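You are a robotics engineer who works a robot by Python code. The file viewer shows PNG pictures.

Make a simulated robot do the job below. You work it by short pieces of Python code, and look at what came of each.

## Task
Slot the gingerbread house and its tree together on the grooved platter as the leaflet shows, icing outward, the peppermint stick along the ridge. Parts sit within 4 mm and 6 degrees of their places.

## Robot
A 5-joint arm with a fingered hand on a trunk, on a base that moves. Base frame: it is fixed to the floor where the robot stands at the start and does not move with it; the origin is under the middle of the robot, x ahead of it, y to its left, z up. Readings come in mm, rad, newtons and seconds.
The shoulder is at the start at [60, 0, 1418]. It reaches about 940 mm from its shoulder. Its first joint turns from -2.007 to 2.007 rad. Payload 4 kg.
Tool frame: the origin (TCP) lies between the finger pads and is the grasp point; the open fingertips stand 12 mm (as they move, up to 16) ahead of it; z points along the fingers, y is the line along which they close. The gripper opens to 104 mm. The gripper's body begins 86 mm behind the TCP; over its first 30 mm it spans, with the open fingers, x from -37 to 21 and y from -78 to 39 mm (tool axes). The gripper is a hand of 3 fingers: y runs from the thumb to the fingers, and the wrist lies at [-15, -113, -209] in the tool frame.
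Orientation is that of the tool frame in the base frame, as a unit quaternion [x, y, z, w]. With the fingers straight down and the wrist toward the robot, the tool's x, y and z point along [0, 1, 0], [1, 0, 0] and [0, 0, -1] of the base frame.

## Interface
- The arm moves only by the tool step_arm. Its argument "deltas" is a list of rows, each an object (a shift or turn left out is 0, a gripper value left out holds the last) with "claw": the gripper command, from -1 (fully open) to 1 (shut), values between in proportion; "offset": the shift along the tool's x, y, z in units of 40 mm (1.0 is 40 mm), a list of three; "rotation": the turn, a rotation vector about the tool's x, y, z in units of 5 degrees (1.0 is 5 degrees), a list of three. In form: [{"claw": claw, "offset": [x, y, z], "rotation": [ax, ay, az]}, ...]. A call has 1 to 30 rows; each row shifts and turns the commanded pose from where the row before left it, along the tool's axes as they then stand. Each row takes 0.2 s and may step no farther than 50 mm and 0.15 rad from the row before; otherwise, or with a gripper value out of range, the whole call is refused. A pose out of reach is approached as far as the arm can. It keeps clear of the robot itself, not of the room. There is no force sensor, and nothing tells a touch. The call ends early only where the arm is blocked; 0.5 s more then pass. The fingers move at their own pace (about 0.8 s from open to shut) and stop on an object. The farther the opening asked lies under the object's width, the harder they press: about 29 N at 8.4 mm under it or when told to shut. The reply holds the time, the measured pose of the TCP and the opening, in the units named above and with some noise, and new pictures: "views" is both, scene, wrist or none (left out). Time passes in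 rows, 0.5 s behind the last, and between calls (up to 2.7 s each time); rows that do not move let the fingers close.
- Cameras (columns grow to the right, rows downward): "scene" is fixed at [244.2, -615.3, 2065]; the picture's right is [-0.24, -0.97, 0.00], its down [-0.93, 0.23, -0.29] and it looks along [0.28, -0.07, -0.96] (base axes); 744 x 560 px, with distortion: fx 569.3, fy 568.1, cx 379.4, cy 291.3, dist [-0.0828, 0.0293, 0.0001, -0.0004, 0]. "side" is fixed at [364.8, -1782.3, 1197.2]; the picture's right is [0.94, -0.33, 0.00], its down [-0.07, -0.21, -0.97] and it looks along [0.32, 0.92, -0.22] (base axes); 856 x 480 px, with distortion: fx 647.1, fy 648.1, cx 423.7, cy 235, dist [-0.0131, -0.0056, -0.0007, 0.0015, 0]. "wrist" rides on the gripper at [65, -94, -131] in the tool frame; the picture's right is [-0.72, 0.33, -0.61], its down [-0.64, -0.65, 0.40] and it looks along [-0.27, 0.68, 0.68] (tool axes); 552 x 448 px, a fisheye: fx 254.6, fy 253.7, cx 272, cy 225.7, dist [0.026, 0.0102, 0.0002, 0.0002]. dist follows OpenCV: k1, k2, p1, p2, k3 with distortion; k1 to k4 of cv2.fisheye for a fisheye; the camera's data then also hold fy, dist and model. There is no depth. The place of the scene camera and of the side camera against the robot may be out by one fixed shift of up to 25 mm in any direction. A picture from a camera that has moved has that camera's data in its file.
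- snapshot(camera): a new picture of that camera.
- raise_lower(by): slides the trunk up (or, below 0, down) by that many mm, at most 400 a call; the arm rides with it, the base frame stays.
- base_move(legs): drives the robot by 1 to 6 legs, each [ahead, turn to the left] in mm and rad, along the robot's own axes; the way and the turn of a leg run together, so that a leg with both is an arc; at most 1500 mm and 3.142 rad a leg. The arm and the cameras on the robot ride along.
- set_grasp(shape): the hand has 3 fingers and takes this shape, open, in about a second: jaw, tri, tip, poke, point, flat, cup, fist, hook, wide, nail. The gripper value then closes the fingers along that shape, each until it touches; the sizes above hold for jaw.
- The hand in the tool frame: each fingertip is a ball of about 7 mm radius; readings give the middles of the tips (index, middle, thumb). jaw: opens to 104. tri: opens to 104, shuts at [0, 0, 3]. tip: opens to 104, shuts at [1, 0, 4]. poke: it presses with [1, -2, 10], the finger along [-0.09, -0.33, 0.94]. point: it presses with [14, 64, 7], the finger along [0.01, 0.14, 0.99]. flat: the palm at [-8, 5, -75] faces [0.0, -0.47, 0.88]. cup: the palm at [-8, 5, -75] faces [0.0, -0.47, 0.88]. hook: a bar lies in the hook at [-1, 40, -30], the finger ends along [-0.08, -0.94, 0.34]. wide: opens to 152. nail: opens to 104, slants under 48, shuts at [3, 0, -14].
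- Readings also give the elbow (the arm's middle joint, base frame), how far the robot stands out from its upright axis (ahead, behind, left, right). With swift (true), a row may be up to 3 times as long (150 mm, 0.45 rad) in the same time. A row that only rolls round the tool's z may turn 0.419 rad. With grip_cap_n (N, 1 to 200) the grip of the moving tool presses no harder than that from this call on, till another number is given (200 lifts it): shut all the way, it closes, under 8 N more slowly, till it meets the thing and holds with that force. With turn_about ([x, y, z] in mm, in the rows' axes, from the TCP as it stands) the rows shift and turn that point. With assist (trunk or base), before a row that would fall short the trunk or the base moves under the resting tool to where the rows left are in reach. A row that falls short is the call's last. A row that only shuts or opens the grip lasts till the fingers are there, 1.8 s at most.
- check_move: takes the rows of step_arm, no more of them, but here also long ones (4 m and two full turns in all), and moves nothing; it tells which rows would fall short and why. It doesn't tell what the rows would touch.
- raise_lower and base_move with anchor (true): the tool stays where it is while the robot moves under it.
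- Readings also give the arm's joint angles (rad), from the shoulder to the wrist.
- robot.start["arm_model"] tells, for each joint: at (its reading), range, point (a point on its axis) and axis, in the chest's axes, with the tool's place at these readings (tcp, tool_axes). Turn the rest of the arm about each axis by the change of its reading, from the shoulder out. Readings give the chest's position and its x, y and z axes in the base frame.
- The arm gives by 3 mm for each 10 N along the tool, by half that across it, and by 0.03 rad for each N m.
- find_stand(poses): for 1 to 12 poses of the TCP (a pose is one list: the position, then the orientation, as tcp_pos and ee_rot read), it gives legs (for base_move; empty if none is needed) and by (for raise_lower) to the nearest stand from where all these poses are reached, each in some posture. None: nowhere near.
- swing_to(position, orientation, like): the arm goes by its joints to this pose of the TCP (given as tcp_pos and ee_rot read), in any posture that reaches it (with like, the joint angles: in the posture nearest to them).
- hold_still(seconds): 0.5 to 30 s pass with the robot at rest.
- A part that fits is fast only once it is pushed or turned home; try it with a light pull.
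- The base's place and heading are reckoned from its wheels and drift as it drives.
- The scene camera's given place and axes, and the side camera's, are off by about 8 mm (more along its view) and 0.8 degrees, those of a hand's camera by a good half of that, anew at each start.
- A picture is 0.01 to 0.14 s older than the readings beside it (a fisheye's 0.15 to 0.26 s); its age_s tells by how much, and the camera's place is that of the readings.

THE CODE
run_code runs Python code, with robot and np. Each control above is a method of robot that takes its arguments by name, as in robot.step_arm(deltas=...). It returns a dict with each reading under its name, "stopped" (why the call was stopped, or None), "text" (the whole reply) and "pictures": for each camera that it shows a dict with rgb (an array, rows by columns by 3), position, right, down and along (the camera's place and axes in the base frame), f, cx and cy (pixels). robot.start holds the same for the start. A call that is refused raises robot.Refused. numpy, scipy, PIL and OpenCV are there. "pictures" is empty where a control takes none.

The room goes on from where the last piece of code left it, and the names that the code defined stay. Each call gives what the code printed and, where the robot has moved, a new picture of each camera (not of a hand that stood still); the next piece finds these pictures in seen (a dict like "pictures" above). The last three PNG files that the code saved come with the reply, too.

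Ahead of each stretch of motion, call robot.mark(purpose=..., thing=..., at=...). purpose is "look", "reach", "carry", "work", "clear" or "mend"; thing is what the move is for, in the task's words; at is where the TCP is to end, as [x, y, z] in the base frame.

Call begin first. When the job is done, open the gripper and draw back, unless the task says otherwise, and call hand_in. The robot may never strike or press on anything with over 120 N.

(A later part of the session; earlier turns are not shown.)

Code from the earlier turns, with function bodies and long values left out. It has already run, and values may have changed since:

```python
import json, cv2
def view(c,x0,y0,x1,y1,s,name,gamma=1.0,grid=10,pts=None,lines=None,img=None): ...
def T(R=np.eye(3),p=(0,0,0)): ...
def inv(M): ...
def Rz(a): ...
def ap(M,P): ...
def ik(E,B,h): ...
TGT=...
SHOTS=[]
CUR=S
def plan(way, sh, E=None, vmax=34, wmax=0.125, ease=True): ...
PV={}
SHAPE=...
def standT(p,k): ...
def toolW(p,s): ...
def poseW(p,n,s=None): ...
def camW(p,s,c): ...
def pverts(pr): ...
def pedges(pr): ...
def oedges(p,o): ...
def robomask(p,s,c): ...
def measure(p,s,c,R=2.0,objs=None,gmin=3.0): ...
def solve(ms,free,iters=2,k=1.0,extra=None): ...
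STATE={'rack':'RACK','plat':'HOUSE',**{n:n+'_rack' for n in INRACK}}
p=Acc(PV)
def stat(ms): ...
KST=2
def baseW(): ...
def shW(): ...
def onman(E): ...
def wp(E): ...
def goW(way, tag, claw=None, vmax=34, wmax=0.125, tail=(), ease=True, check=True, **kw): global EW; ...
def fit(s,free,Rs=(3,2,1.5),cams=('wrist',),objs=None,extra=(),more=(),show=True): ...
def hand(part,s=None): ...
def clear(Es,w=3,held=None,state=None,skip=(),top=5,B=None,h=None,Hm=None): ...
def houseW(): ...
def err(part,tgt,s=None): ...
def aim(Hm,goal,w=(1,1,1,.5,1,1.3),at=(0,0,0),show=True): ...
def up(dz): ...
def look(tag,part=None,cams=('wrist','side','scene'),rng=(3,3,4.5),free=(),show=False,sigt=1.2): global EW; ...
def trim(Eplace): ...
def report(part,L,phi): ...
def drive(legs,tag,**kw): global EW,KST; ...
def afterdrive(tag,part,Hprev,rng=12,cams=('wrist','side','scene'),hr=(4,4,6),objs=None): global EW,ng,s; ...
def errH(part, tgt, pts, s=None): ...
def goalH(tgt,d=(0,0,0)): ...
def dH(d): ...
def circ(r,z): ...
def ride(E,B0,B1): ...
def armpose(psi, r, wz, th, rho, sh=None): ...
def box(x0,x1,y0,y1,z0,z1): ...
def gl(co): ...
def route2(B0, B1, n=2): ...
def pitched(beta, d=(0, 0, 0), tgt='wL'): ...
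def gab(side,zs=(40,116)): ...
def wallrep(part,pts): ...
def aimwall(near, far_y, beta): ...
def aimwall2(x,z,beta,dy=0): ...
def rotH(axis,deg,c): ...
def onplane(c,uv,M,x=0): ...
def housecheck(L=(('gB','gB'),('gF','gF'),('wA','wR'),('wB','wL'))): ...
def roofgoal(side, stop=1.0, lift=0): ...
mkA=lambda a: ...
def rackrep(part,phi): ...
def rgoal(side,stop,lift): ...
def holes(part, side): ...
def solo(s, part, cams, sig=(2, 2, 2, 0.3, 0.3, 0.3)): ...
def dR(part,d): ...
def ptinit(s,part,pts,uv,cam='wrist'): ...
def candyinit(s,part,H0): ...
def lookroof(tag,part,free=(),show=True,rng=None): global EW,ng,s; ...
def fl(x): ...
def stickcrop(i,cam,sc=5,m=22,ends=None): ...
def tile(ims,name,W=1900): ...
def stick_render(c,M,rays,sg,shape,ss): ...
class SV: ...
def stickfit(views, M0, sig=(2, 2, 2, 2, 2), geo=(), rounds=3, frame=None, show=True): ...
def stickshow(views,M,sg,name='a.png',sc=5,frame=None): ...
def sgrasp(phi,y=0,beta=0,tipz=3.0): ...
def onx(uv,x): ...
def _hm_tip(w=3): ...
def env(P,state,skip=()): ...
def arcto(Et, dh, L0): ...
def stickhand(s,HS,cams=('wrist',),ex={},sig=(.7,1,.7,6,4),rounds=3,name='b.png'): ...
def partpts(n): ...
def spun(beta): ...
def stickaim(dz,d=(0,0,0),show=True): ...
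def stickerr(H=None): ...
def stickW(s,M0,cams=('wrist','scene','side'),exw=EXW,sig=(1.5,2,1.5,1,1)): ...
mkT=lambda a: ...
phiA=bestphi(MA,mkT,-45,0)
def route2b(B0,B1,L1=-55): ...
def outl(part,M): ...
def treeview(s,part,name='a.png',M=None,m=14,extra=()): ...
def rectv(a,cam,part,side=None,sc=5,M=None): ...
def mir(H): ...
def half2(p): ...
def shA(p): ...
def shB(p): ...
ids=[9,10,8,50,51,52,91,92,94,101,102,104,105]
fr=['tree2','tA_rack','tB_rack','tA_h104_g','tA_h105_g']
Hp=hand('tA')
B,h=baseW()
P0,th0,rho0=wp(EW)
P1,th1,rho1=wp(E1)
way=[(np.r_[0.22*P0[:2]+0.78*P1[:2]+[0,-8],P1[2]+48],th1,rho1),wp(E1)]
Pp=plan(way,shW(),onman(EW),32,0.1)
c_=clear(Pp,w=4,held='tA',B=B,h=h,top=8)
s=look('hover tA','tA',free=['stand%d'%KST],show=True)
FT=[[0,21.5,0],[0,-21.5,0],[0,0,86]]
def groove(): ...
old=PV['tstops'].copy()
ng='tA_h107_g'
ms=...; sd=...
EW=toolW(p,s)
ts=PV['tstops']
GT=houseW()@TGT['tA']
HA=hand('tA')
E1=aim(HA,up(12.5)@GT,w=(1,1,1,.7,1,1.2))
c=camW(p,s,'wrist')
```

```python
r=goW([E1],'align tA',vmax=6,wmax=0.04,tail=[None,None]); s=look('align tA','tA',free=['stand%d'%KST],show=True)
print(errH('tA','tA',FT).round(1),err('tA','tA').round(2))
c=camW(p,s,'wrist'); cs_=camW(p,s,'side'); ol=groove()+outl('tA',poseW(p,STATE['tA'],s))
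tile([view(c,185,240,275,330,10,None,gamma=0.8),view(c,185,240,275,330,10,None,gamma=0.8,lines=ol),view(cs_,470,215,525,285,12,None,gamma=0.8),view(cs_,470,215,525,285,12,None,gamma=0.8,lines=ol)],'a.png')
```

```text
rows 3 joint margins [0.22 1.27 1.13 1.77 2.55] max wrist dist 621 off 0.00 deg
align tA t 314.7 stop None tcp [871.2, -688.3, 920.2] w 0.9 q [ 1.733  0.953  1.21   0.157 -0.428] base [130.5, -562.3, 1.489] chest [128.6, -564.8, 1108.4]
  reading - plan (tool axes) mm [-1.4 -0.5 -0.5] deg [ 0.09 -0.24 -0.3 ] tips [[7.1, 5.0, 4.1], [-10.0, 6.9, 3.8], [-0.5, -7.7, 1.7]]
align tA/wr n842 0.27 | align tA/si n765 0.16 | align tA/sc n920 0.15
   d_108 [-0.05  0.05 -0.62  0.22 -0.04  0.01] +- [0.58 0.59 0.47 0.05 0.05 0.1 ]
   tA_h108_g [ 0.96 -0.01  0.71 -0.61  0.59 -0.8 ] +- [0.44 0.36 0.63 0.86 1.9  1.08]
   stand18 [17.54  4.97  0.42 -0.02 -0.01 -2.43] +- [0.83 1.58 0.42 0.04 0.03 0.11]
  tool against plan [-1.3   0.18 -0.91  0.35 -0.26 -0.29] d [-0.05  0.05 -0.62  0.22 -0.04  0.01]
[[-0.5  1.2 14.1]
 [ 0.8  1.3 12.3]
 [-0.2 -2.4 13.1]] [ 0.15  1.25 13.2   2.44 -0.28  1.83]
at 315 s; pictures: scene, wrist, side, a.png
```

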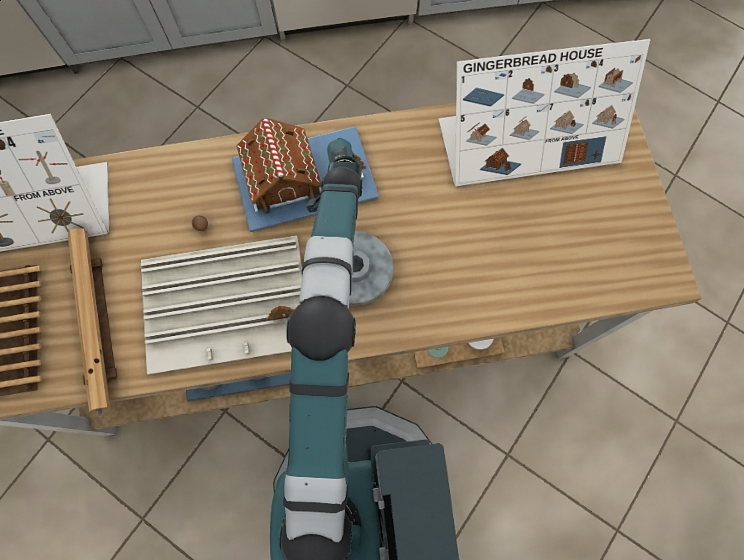

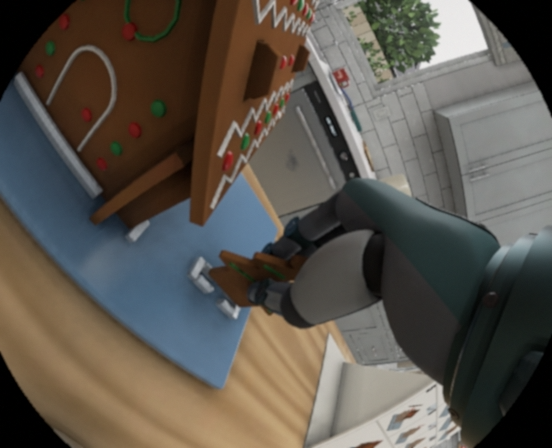

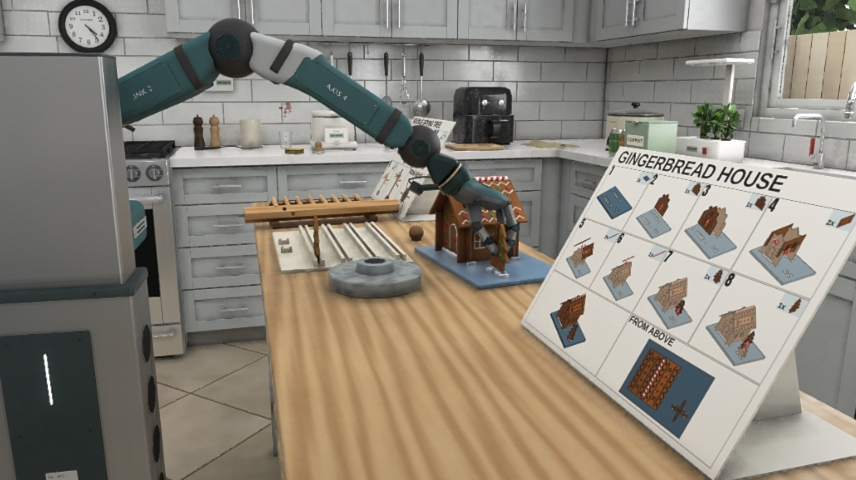

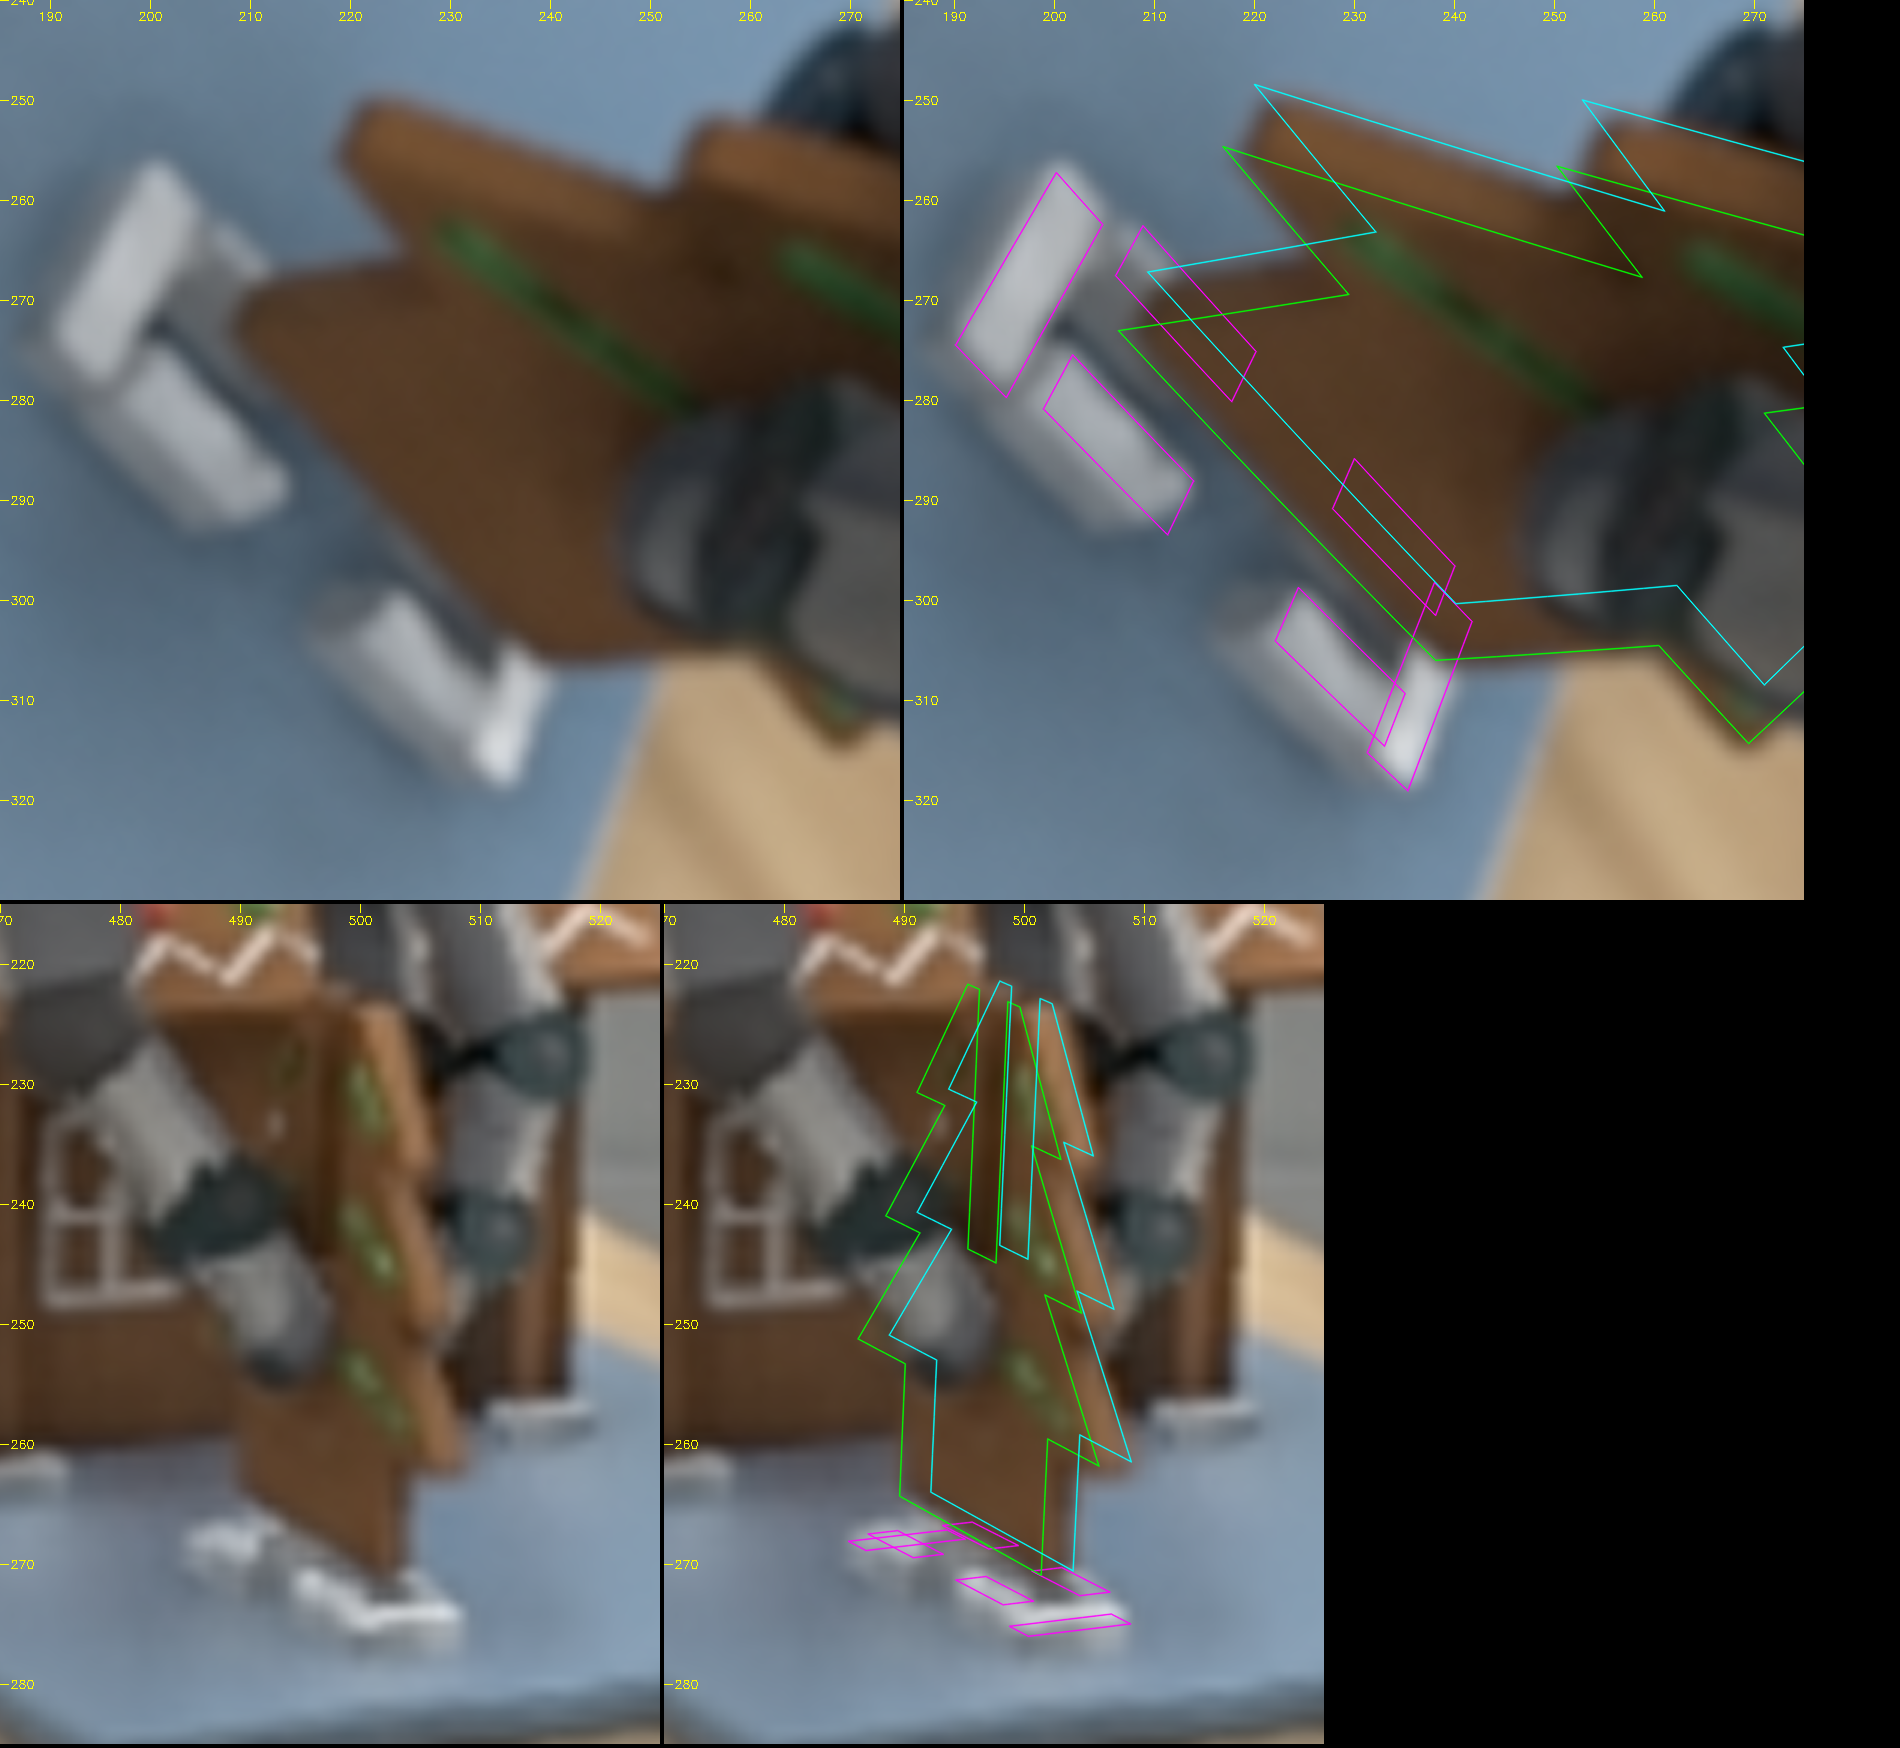

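```python
E1=dH([-0.3,-1.1,-2.5])@EW; E2=dH([-0.3,-1.1,-8.2])@EW
r=goW([E1,E2],'enter tA',vmax=3,wmax=0.03,tail=[None,None]); print(CUR['chest axes'][2]); s=look('enter tA','tA',free=['stand%d'%KST],show=True)
print(errH('tA','tA',FT).round(1),err('tA','tA').round(2))
def closeup(part,name='a.png',wb=(185,240,275,330),sb=(470,215,525,285)):
    c=camW(p,s,'wrist'); cs_=camW(p,s,'side'); ol=groove()+outl(part,poseW(p,STATE[part],s)); k=900/(wb[2]-wb[0])
    tile([view(c,*wb,k,None,gamma=0.8),view(c,*wb,k,None,gamma=0.8,lines=ol),view(cs_,*sb,11,None,gamma=0.8),view(cs_,*sb,11,None,gamma=0.8,lines=ol)],name)
closeup('tA')
```

```text
rows 4 joint margins [0.22 1.27 1.16 1.84 2.57] max wrist dist 615 off 0.00 deg
enter tA t 316.4 stop None tcp [870.1, -690.0, 913.2] w 1.5 q [ 1.735  0.962  1.216  0.138 -0.431] base [130.5, -562.2, 1.489] chest [128.3, -564.6, 1108.4]
  reading - plan (tool axes) mm [-0.9 -1.5 -0.6] deg [-0.45 -0.31  0.04] tips [[6.5, 6.2, 4.0], [-10.0, 6.9, 3.8], [-0.5, -7.7, 1.7]]
[-0.0001, 0.0001, 1.0]
enter tA/wr n806 0.27 | enter tA/si n752 0.16 | enter tA/sc n931 0.14
   d_109 [ 0.05  0.04 -0.45  0.31  0.07  0.03] +- [0.58 0.59 0.48 0.05 0.04 0.1 ]
   tA_h109_g [-0.32  0.1   0.5  -1.36 -6.11  2.56] +- [0.62 0.5  0.83 0.76 1.91 2.09]
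   stand18 [17.61  6.91  0.29 -0.01  0.01 -2.52] +- [0.83 1.58 0.42 0.04 0.03 0.11]
  tool against plan [-0.88 -1.35 -1.34 -0.08 -0.26  0.07] d [ 0.05  0.04 -0.45  0.31  0.07  0.03]
[[ 0.4 -4.4  4.5]
 [-0.4 -4.3  7.2]
 [-3.6  1.1  5.6]] [-0.03 -4.31  5.81 -3.61 -2.4  -0.97]
at 316 s; pictures: scene, wrist, side, a.png
```

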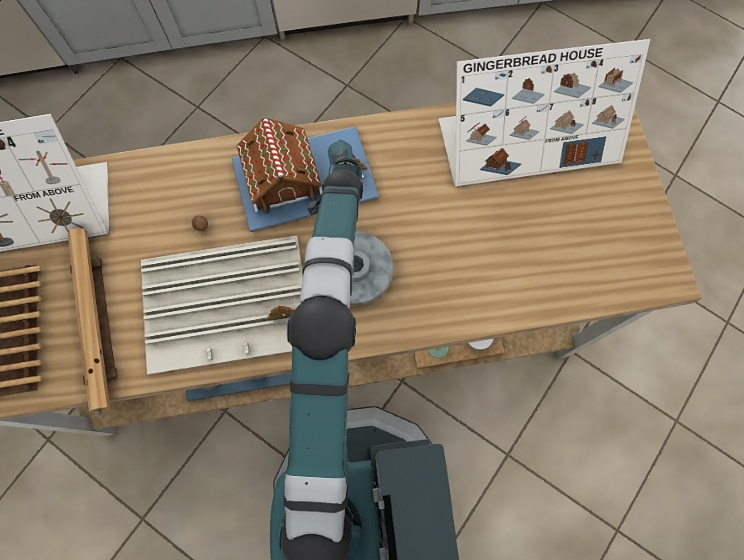

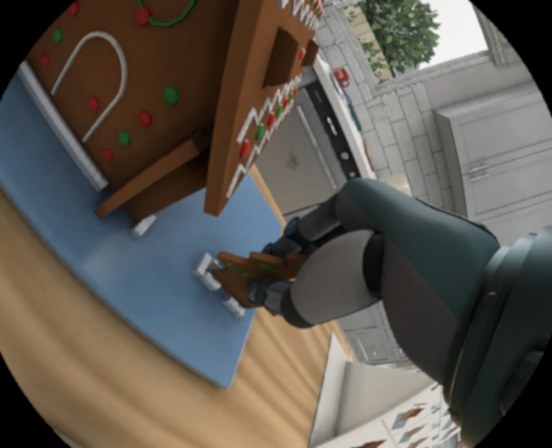

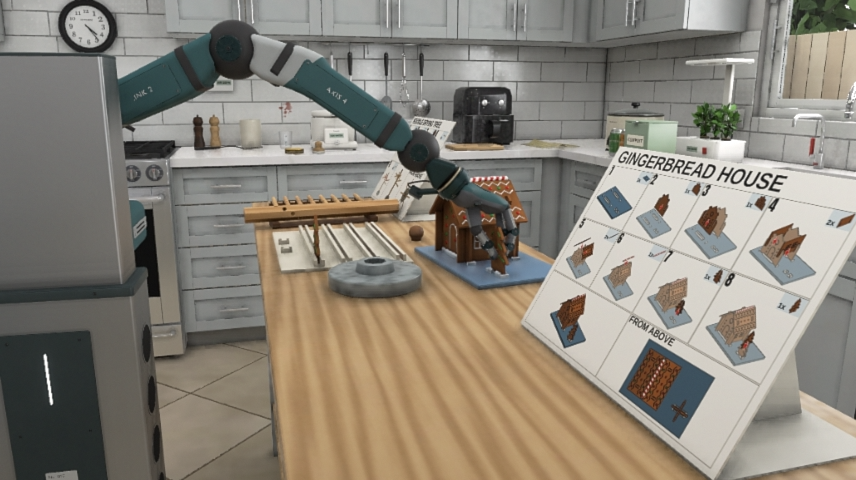

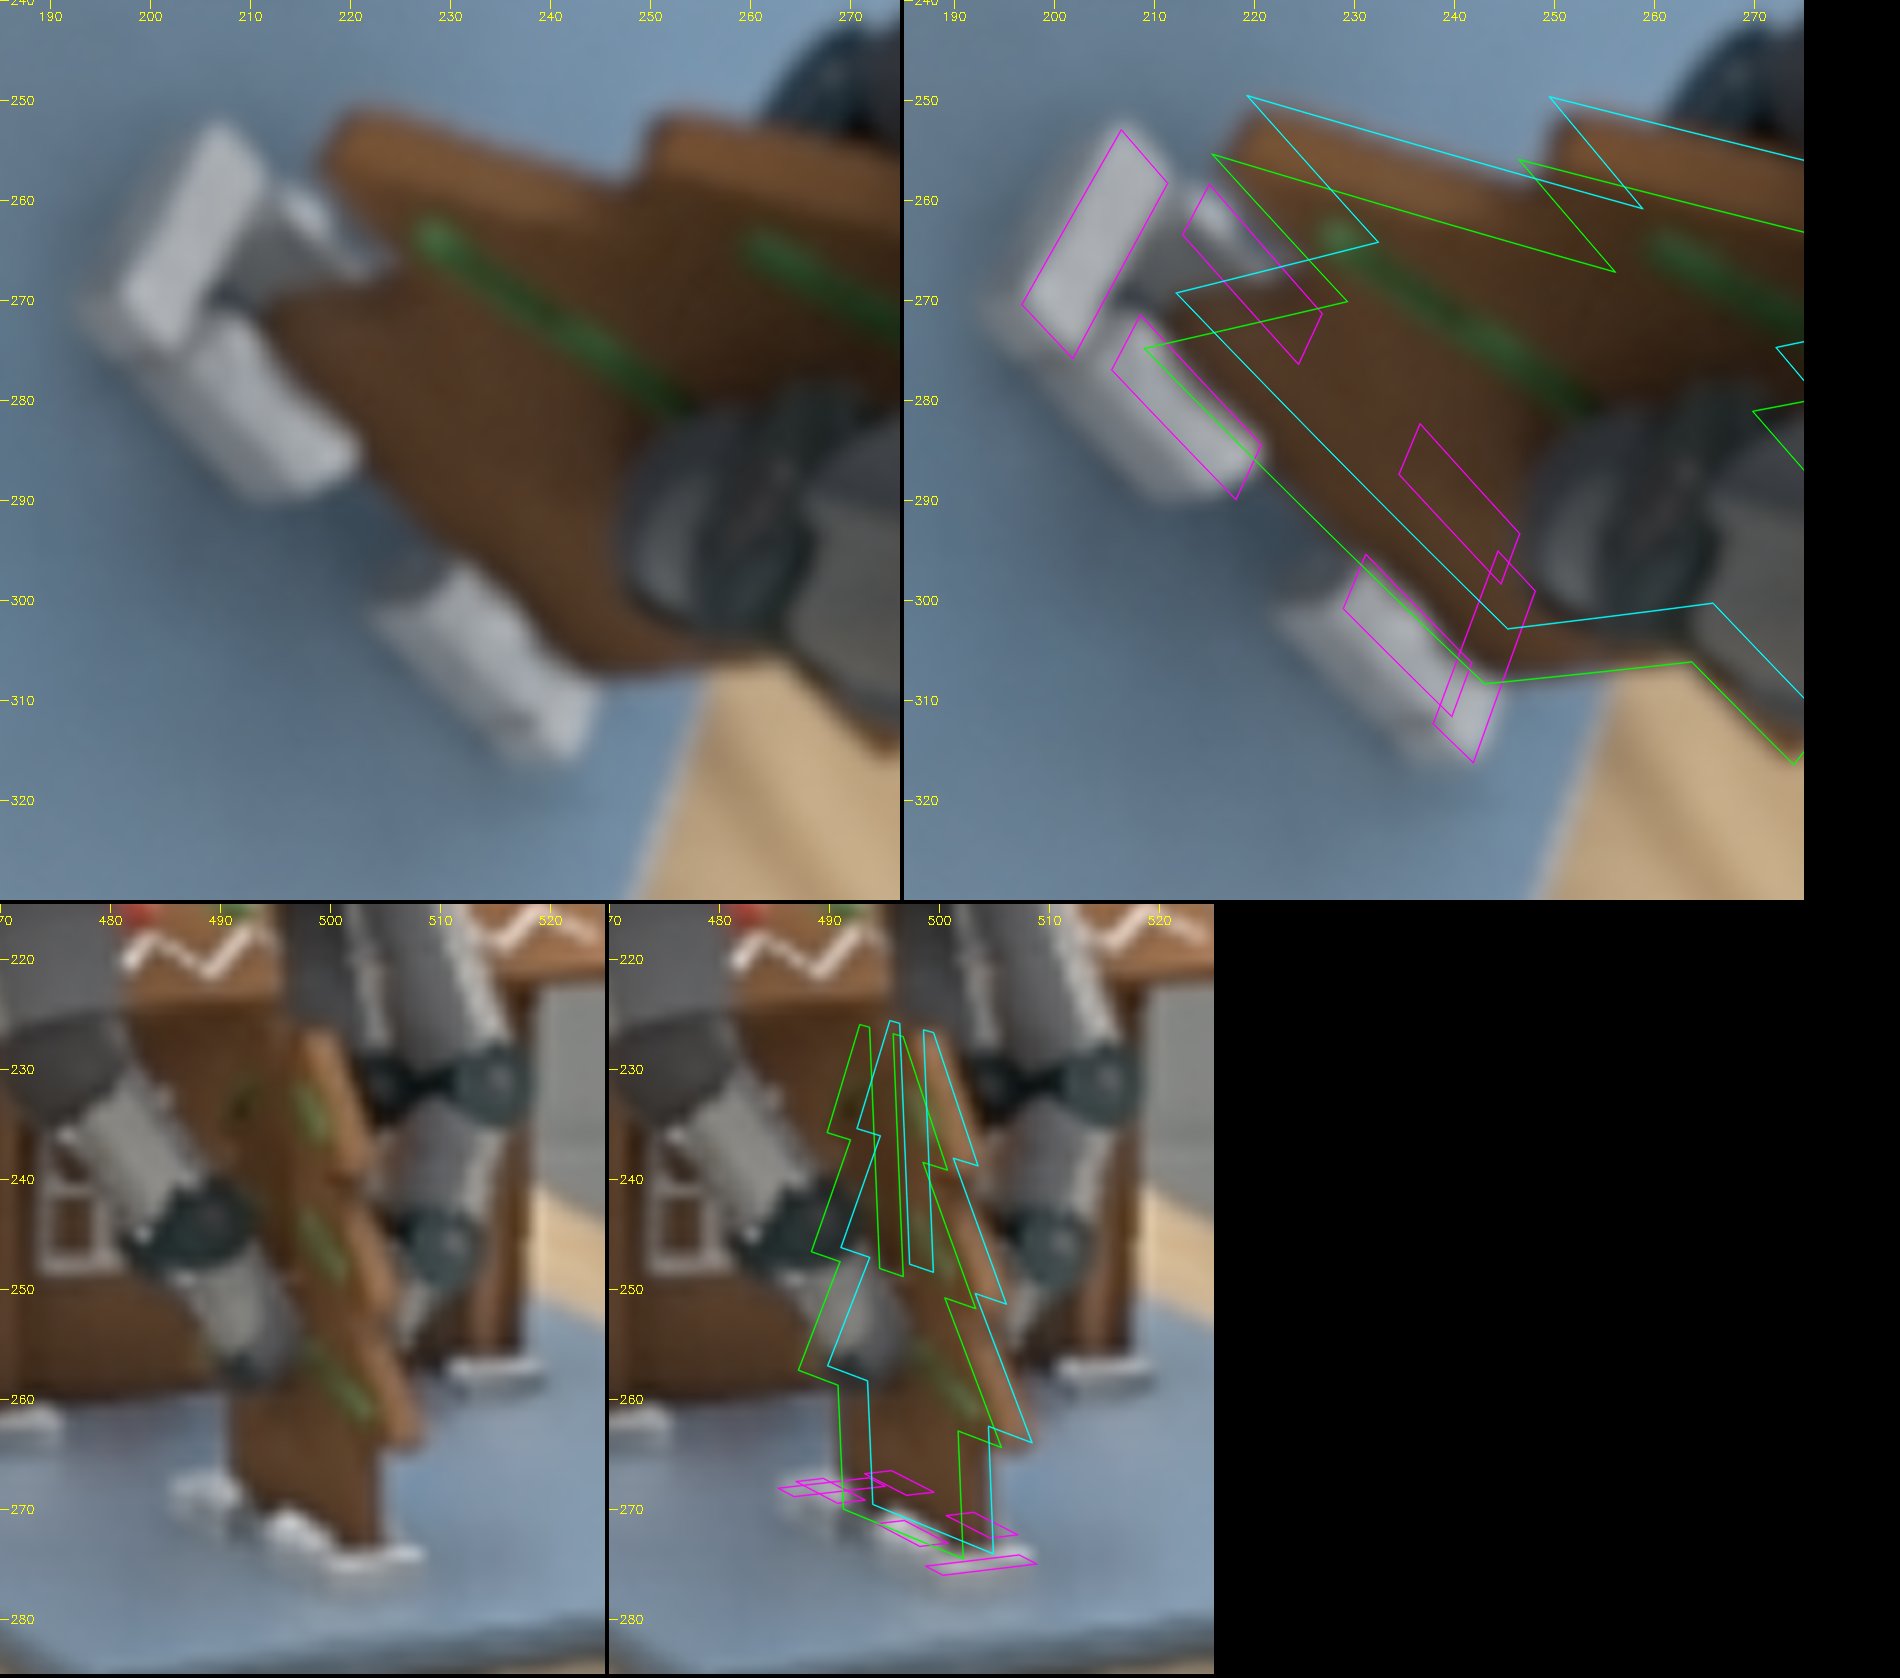

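```python
_robomask0=robomask
def robomask(p,s,c):
    return s['mask_'+c] if 'mask_'+c in s else _robomask0(p,s,c)
def tightmask(a):
    m=_robomask0(p,a,'wrist').copy(); m[235:325,190:300]=0
    cv2.fillPoly(m,[np.array([(245,292),(248,283),(256,278),(268,276),(288,278),(292,262),(302,250),(310,250),(310,335),(280,318),(276,311),(262,306),(250,304)],np.int32)],1); a['mask_wrist']=m
    c=camW(p,a,'side'); m=_robomask0(p,a,'side').copy(); M=poseW(p,a['state']['tA'],a)
    u=c.proj(ap(M,[[0,0,0],[0,-45,0],[0,-45,70],[0,-12,95],[0,-8,20],[0,24,10],[0,24,-3]])[[0,1,2,3,4,5,6]]); z=np.zeros_like(m); cv2.fillPoly(z,[np.round(u).astype(np.int32)],1); z=cv2.dilate(z,np.ones((5,5),np.uint8)); m[z>0]=0; a['mask_side']=m
for i in(107,108,109):
    a=SHOTS[i]; tightmask(a); ng='tA_h%d_g'%i
fr=['tstops','stand18']+['d_%d'%i for i in(107,108,109)]+['tA_h%d_g'%i for i in(107,108,109)]
for R in(2,1.5,1.5,1.5):
    ms=[measure(p,SHOTS[i],c_,R) for c_ in('wrist','side','scene') for i in(107,108,109)]; ms=[m for m in ms if m is not None and len(m['t'])]
    sd=solve(ms,fr,1,extra=[])
print(stat(ms),PV['tstops'].round(2))
for i in(107,108,109): print(i,errH('tA','tA',FT,SHOTS[i]).round(1).tolist(),err('tA','tA',SHOTS[i]).round(2),sd['tA_h%d_g'%i].round(2))
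EW=toolW(p,s); closeup('tA')
```

```text
hover tA/wr n916 0.28 | align tA/wr n890 0.24 | enter tA/wr n842 0.26 | hover tA/si n859 0.17 | align tA/si n801 0.16 | enter tA/si n785 0.16 | hover tA/sc n880 0.14 | align tA/sc n920 0.15 | enter tA/sc n930 0.14 [ -35.22 -155.05    6.79   22.28   26.33]
107 [[-1.5, 3.6, 24.7], [0.1, 3.7, 22.9], [4.3, 0.3, 23.6]] [-0.69  3.68 23.8   2.3   3.26  2.21] [0.16 0.16 0.31 0.19 0.37 0.32]
108 [[0.2, 0.1, 13.9], [0.4, 0.2, 11.6], [0.5, -4.4, 12.6]] [ 0.3   0.16 12.76  3.02  0.1   0.26] [0.19 0.19 0.36 0.21 0.39 0.35]
109 [[-0.3, -3.9, 5.4], [-0.6, -3.9, 7.1], [-2.7, -0.5, 6.2]] [-0.47 -3.89  6.25 -2.23 -1.47 -0.43] [0.19 0.18 0.34 0.25 0.34 0.41]
at 316 s; pictures: a.png
```

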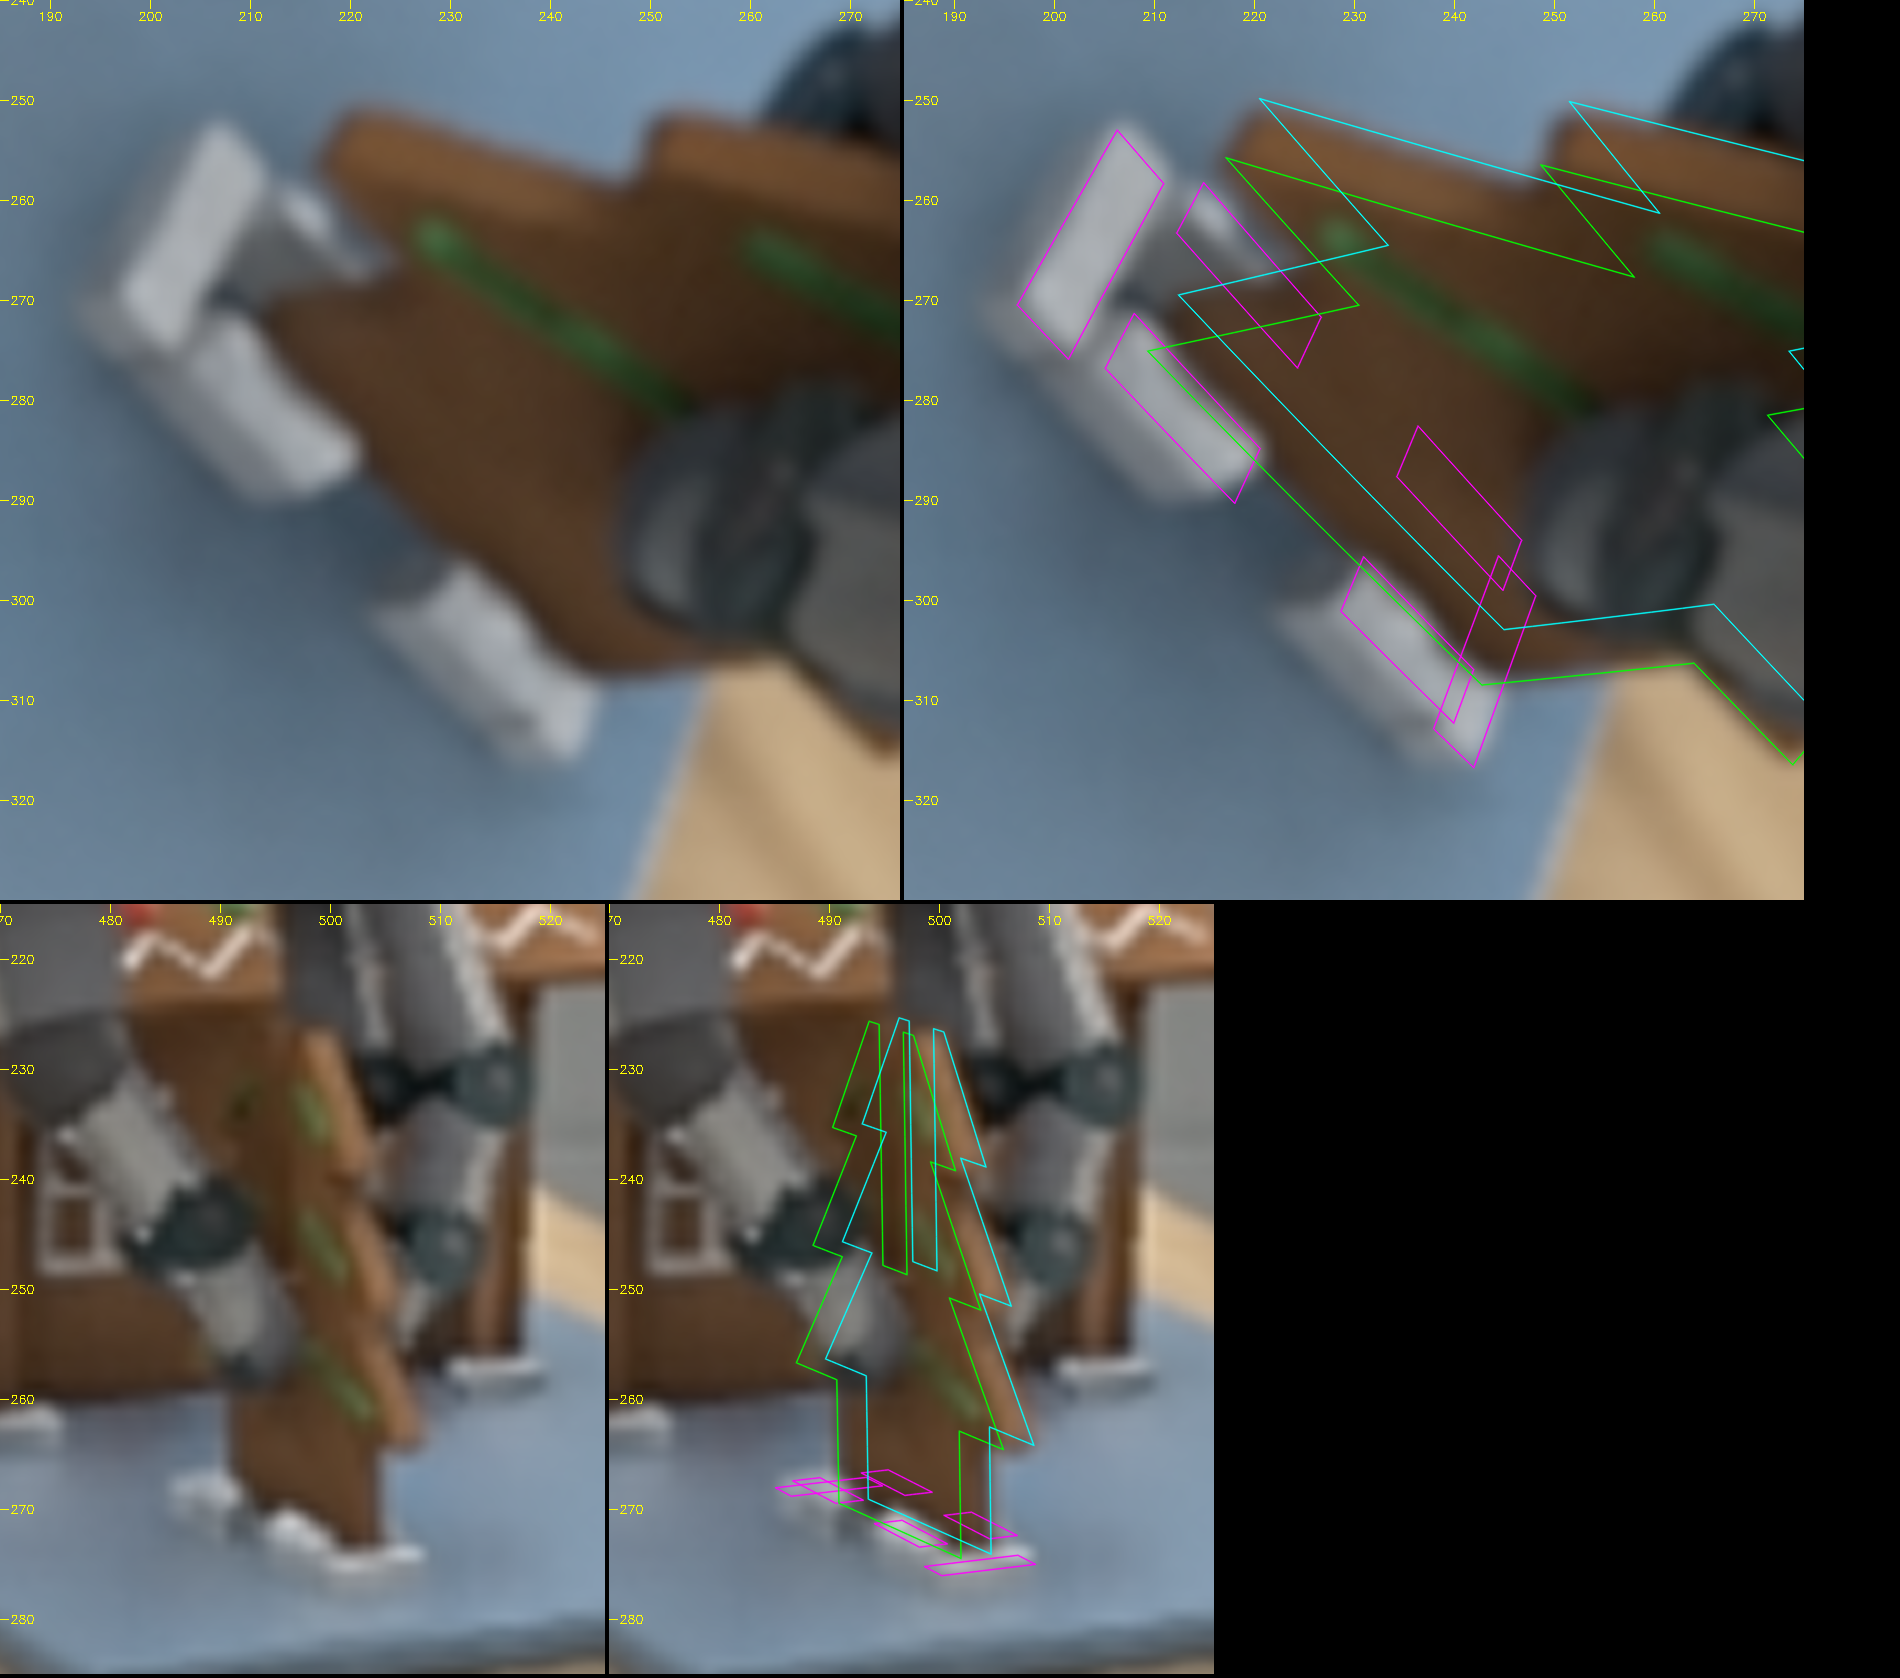

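```python
ts=PV['tstops']; TGT['tA']=T(p=[ts[0],ts[1],0]); TGT['tL']=T(Rz(-np.pi/2),[ts[0],ts[1],0]); GT=houseW()@TGT['tA']
def looktree(tag,part='tA'):
    global EW,s
    s=look(tag,part,free=['stand%d'%KST]); ng='%s_h%d_g'%(part,s['id'])
    if part=='tA': tightmask(s)
    else: tightmaskB(s)
    fit(s,[ng,'stand%d'%KST],Rs=(2,1.5,1.5),cams=('wrist','side','scene'),show=False); EW=toolW(p,s); tg_='tA' if part=='tA' else 'tL'
    print(errH(part,tg_,FT).round(1).tolist(),err(part,tg_).round(2),'chest',CUR['chest axes'][2]); return s
robot.mark(purpose='mend',thing='tree half with the top slot',at=[float(a) for a in ap(inv(standT(p,KST)),(dH([0.5,3.5,-6])@EW)[:3,3])])
r=goW([dH([0.2,0.8,1.2])@EW,dH([0.5,3.0,1.3])@EW],'slide tA',vmax=1.5,wmax=0.03,tail=[None,None]); s=looktree('slide tA'); closeup('tA')
```

```text
rows 4 joint margins [0.22 1.27 1.17 1.85 2.57] max wrist dist 614 off 0.00 deg
slide tA t 317.7 stop None tcp [869.9, -687.7, 913.3] w 1.6 q [ 1.731  0.962  1.215  0.141 -0.429] base [130.5, -562.3, 1.489] chest [128.4, -564.7, 1108.4]
  reading - plan (tool axes) mm [-0.9 -0.9  1.7] deg [-0.11 -0.18 -0.05] tips [[6.5, 6.2, 4.0], [-10.0, 6.9, 3.8], [0.4, -8.5, 2.4]]
  tool against plan [-0.59 -0.31  1.29  0.2  -0.18 -0.04] d [-0.06  0.07 -0.69  0.32 -0.01 -0.  ]
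[[-0.1, -3.3, 5.1], [-0.8, -3.2, 7.6], [-1.2, 1.7, 6.2]] [-0.44 -3.26  6.33 -3.31 -0.52 -0.87] chest [0.0, 0.0, 1.0]
at 318 s; pictures: scene, wrist, side, a.png
```

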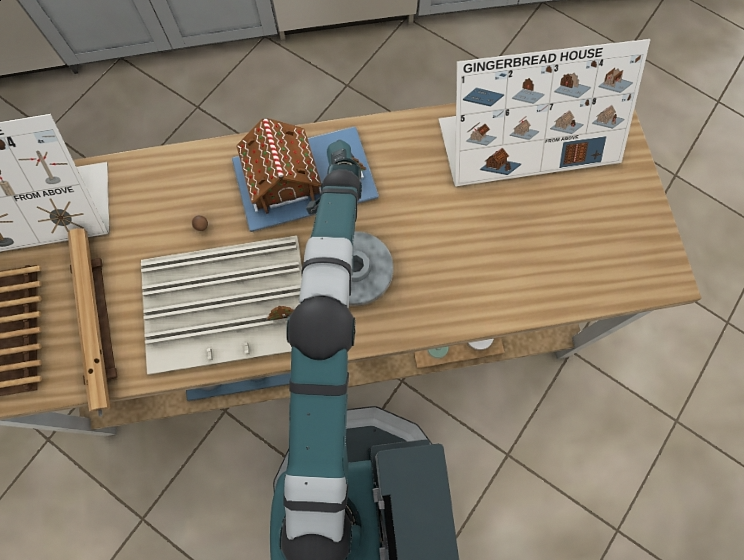

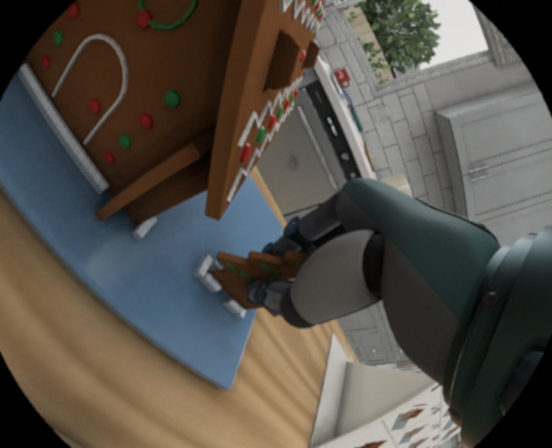

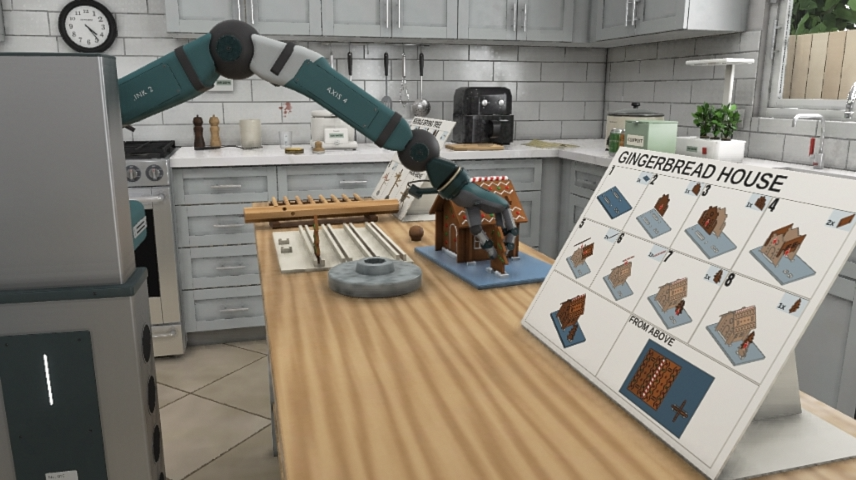

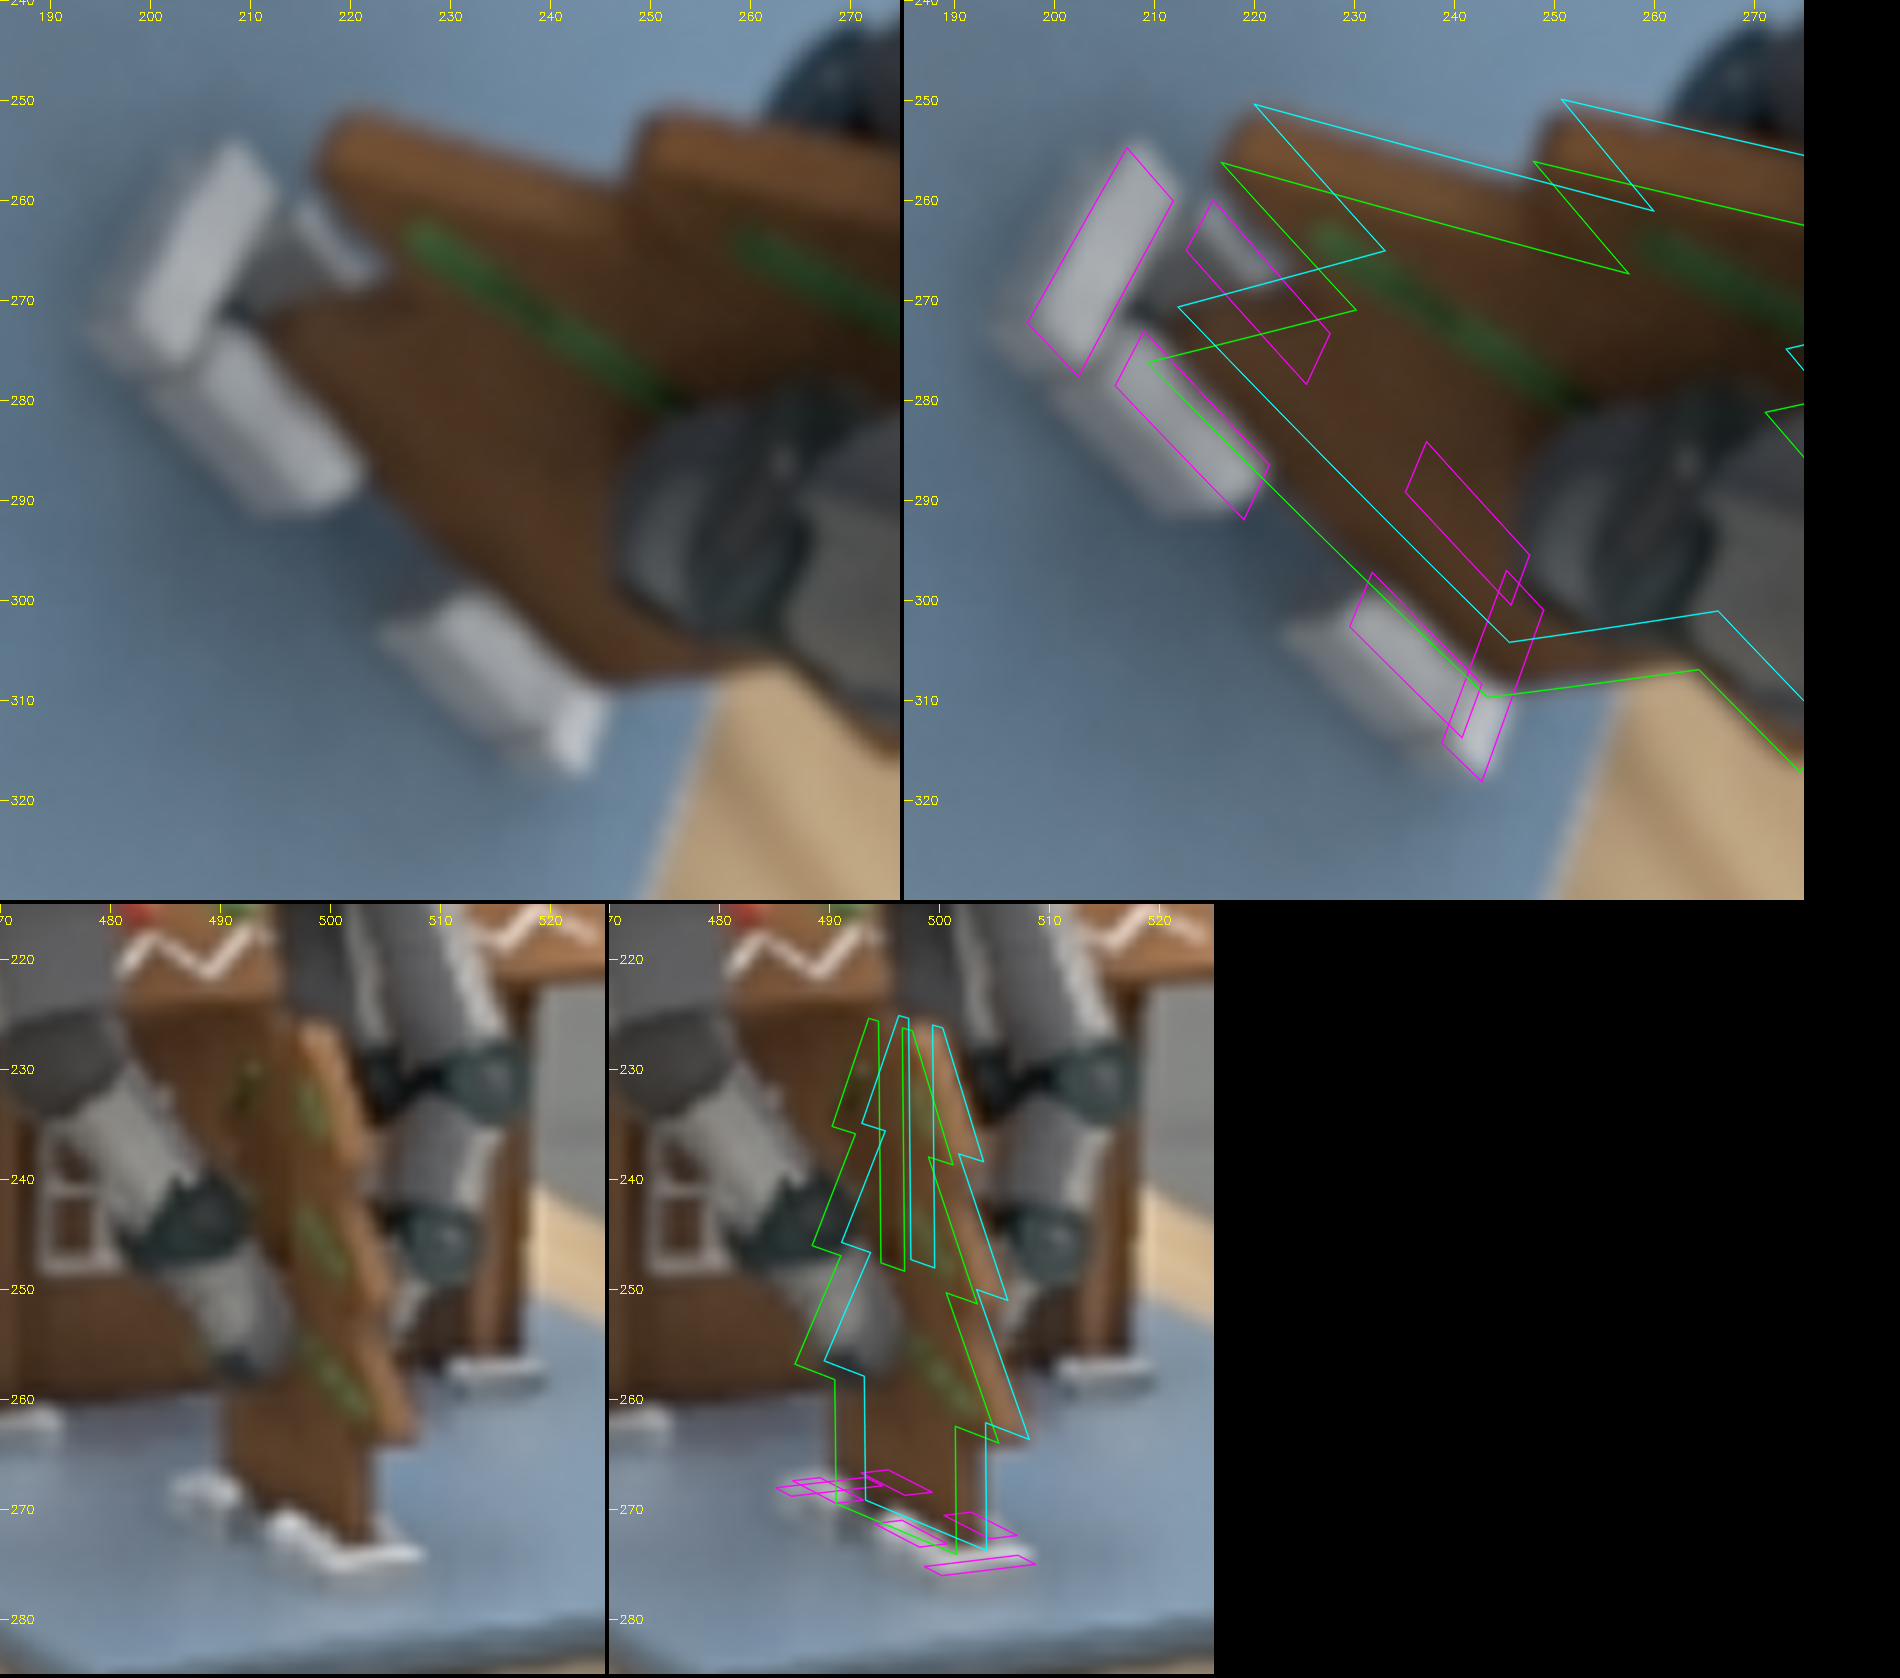

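```python
r=goW([dH([0.2,0.5,2.0])@EW,dH([0.5,3.4,2.0])@EW],'slide tA 2',vmax=1.5,wmax=0.03,tail=[None,None]); s=looktree('slide tA 2'); closeup('tA')
```

```text
rows 5 joint margins [0.22 1.27 1.17 1.85 2.57] max wrist dist 614 off 0.00 deg
slide tA 2 t 319.2 stop None tcp [871.2, -684.2, 913.7] w 1.5 q [ 1.728  0.96   1.215  0.145 -0.419] base [130.5, -562.3, 1.489] chest [128.6, -564.8, 1108.4]
  reading - plan (tool axes) mm [0.2 0.3 2. ] deg [-0.25  0.09  0.3 ] tips [[6.5, 6.2, 4.0], [-10.0, 6.9, 3.8], [0.4, -8.5, 2.4]]
  tool against plan [0.88 0.99 1.19 0.13 0.2  0.26] d [-0.09  0.07 -0.69  0.3   0.07 -0.02]
[[1.5, 4.6, 7.3], [0.7, 4.6, 6.6], [0.9, 3.2, 7.0]] [ 1.07  4.63  6.97  0.94 -0.07 -1.1 ] chest [0.0001, -0.0001, 1.0]
at 319 s; pictures: scene, wrist, side, a.png
```

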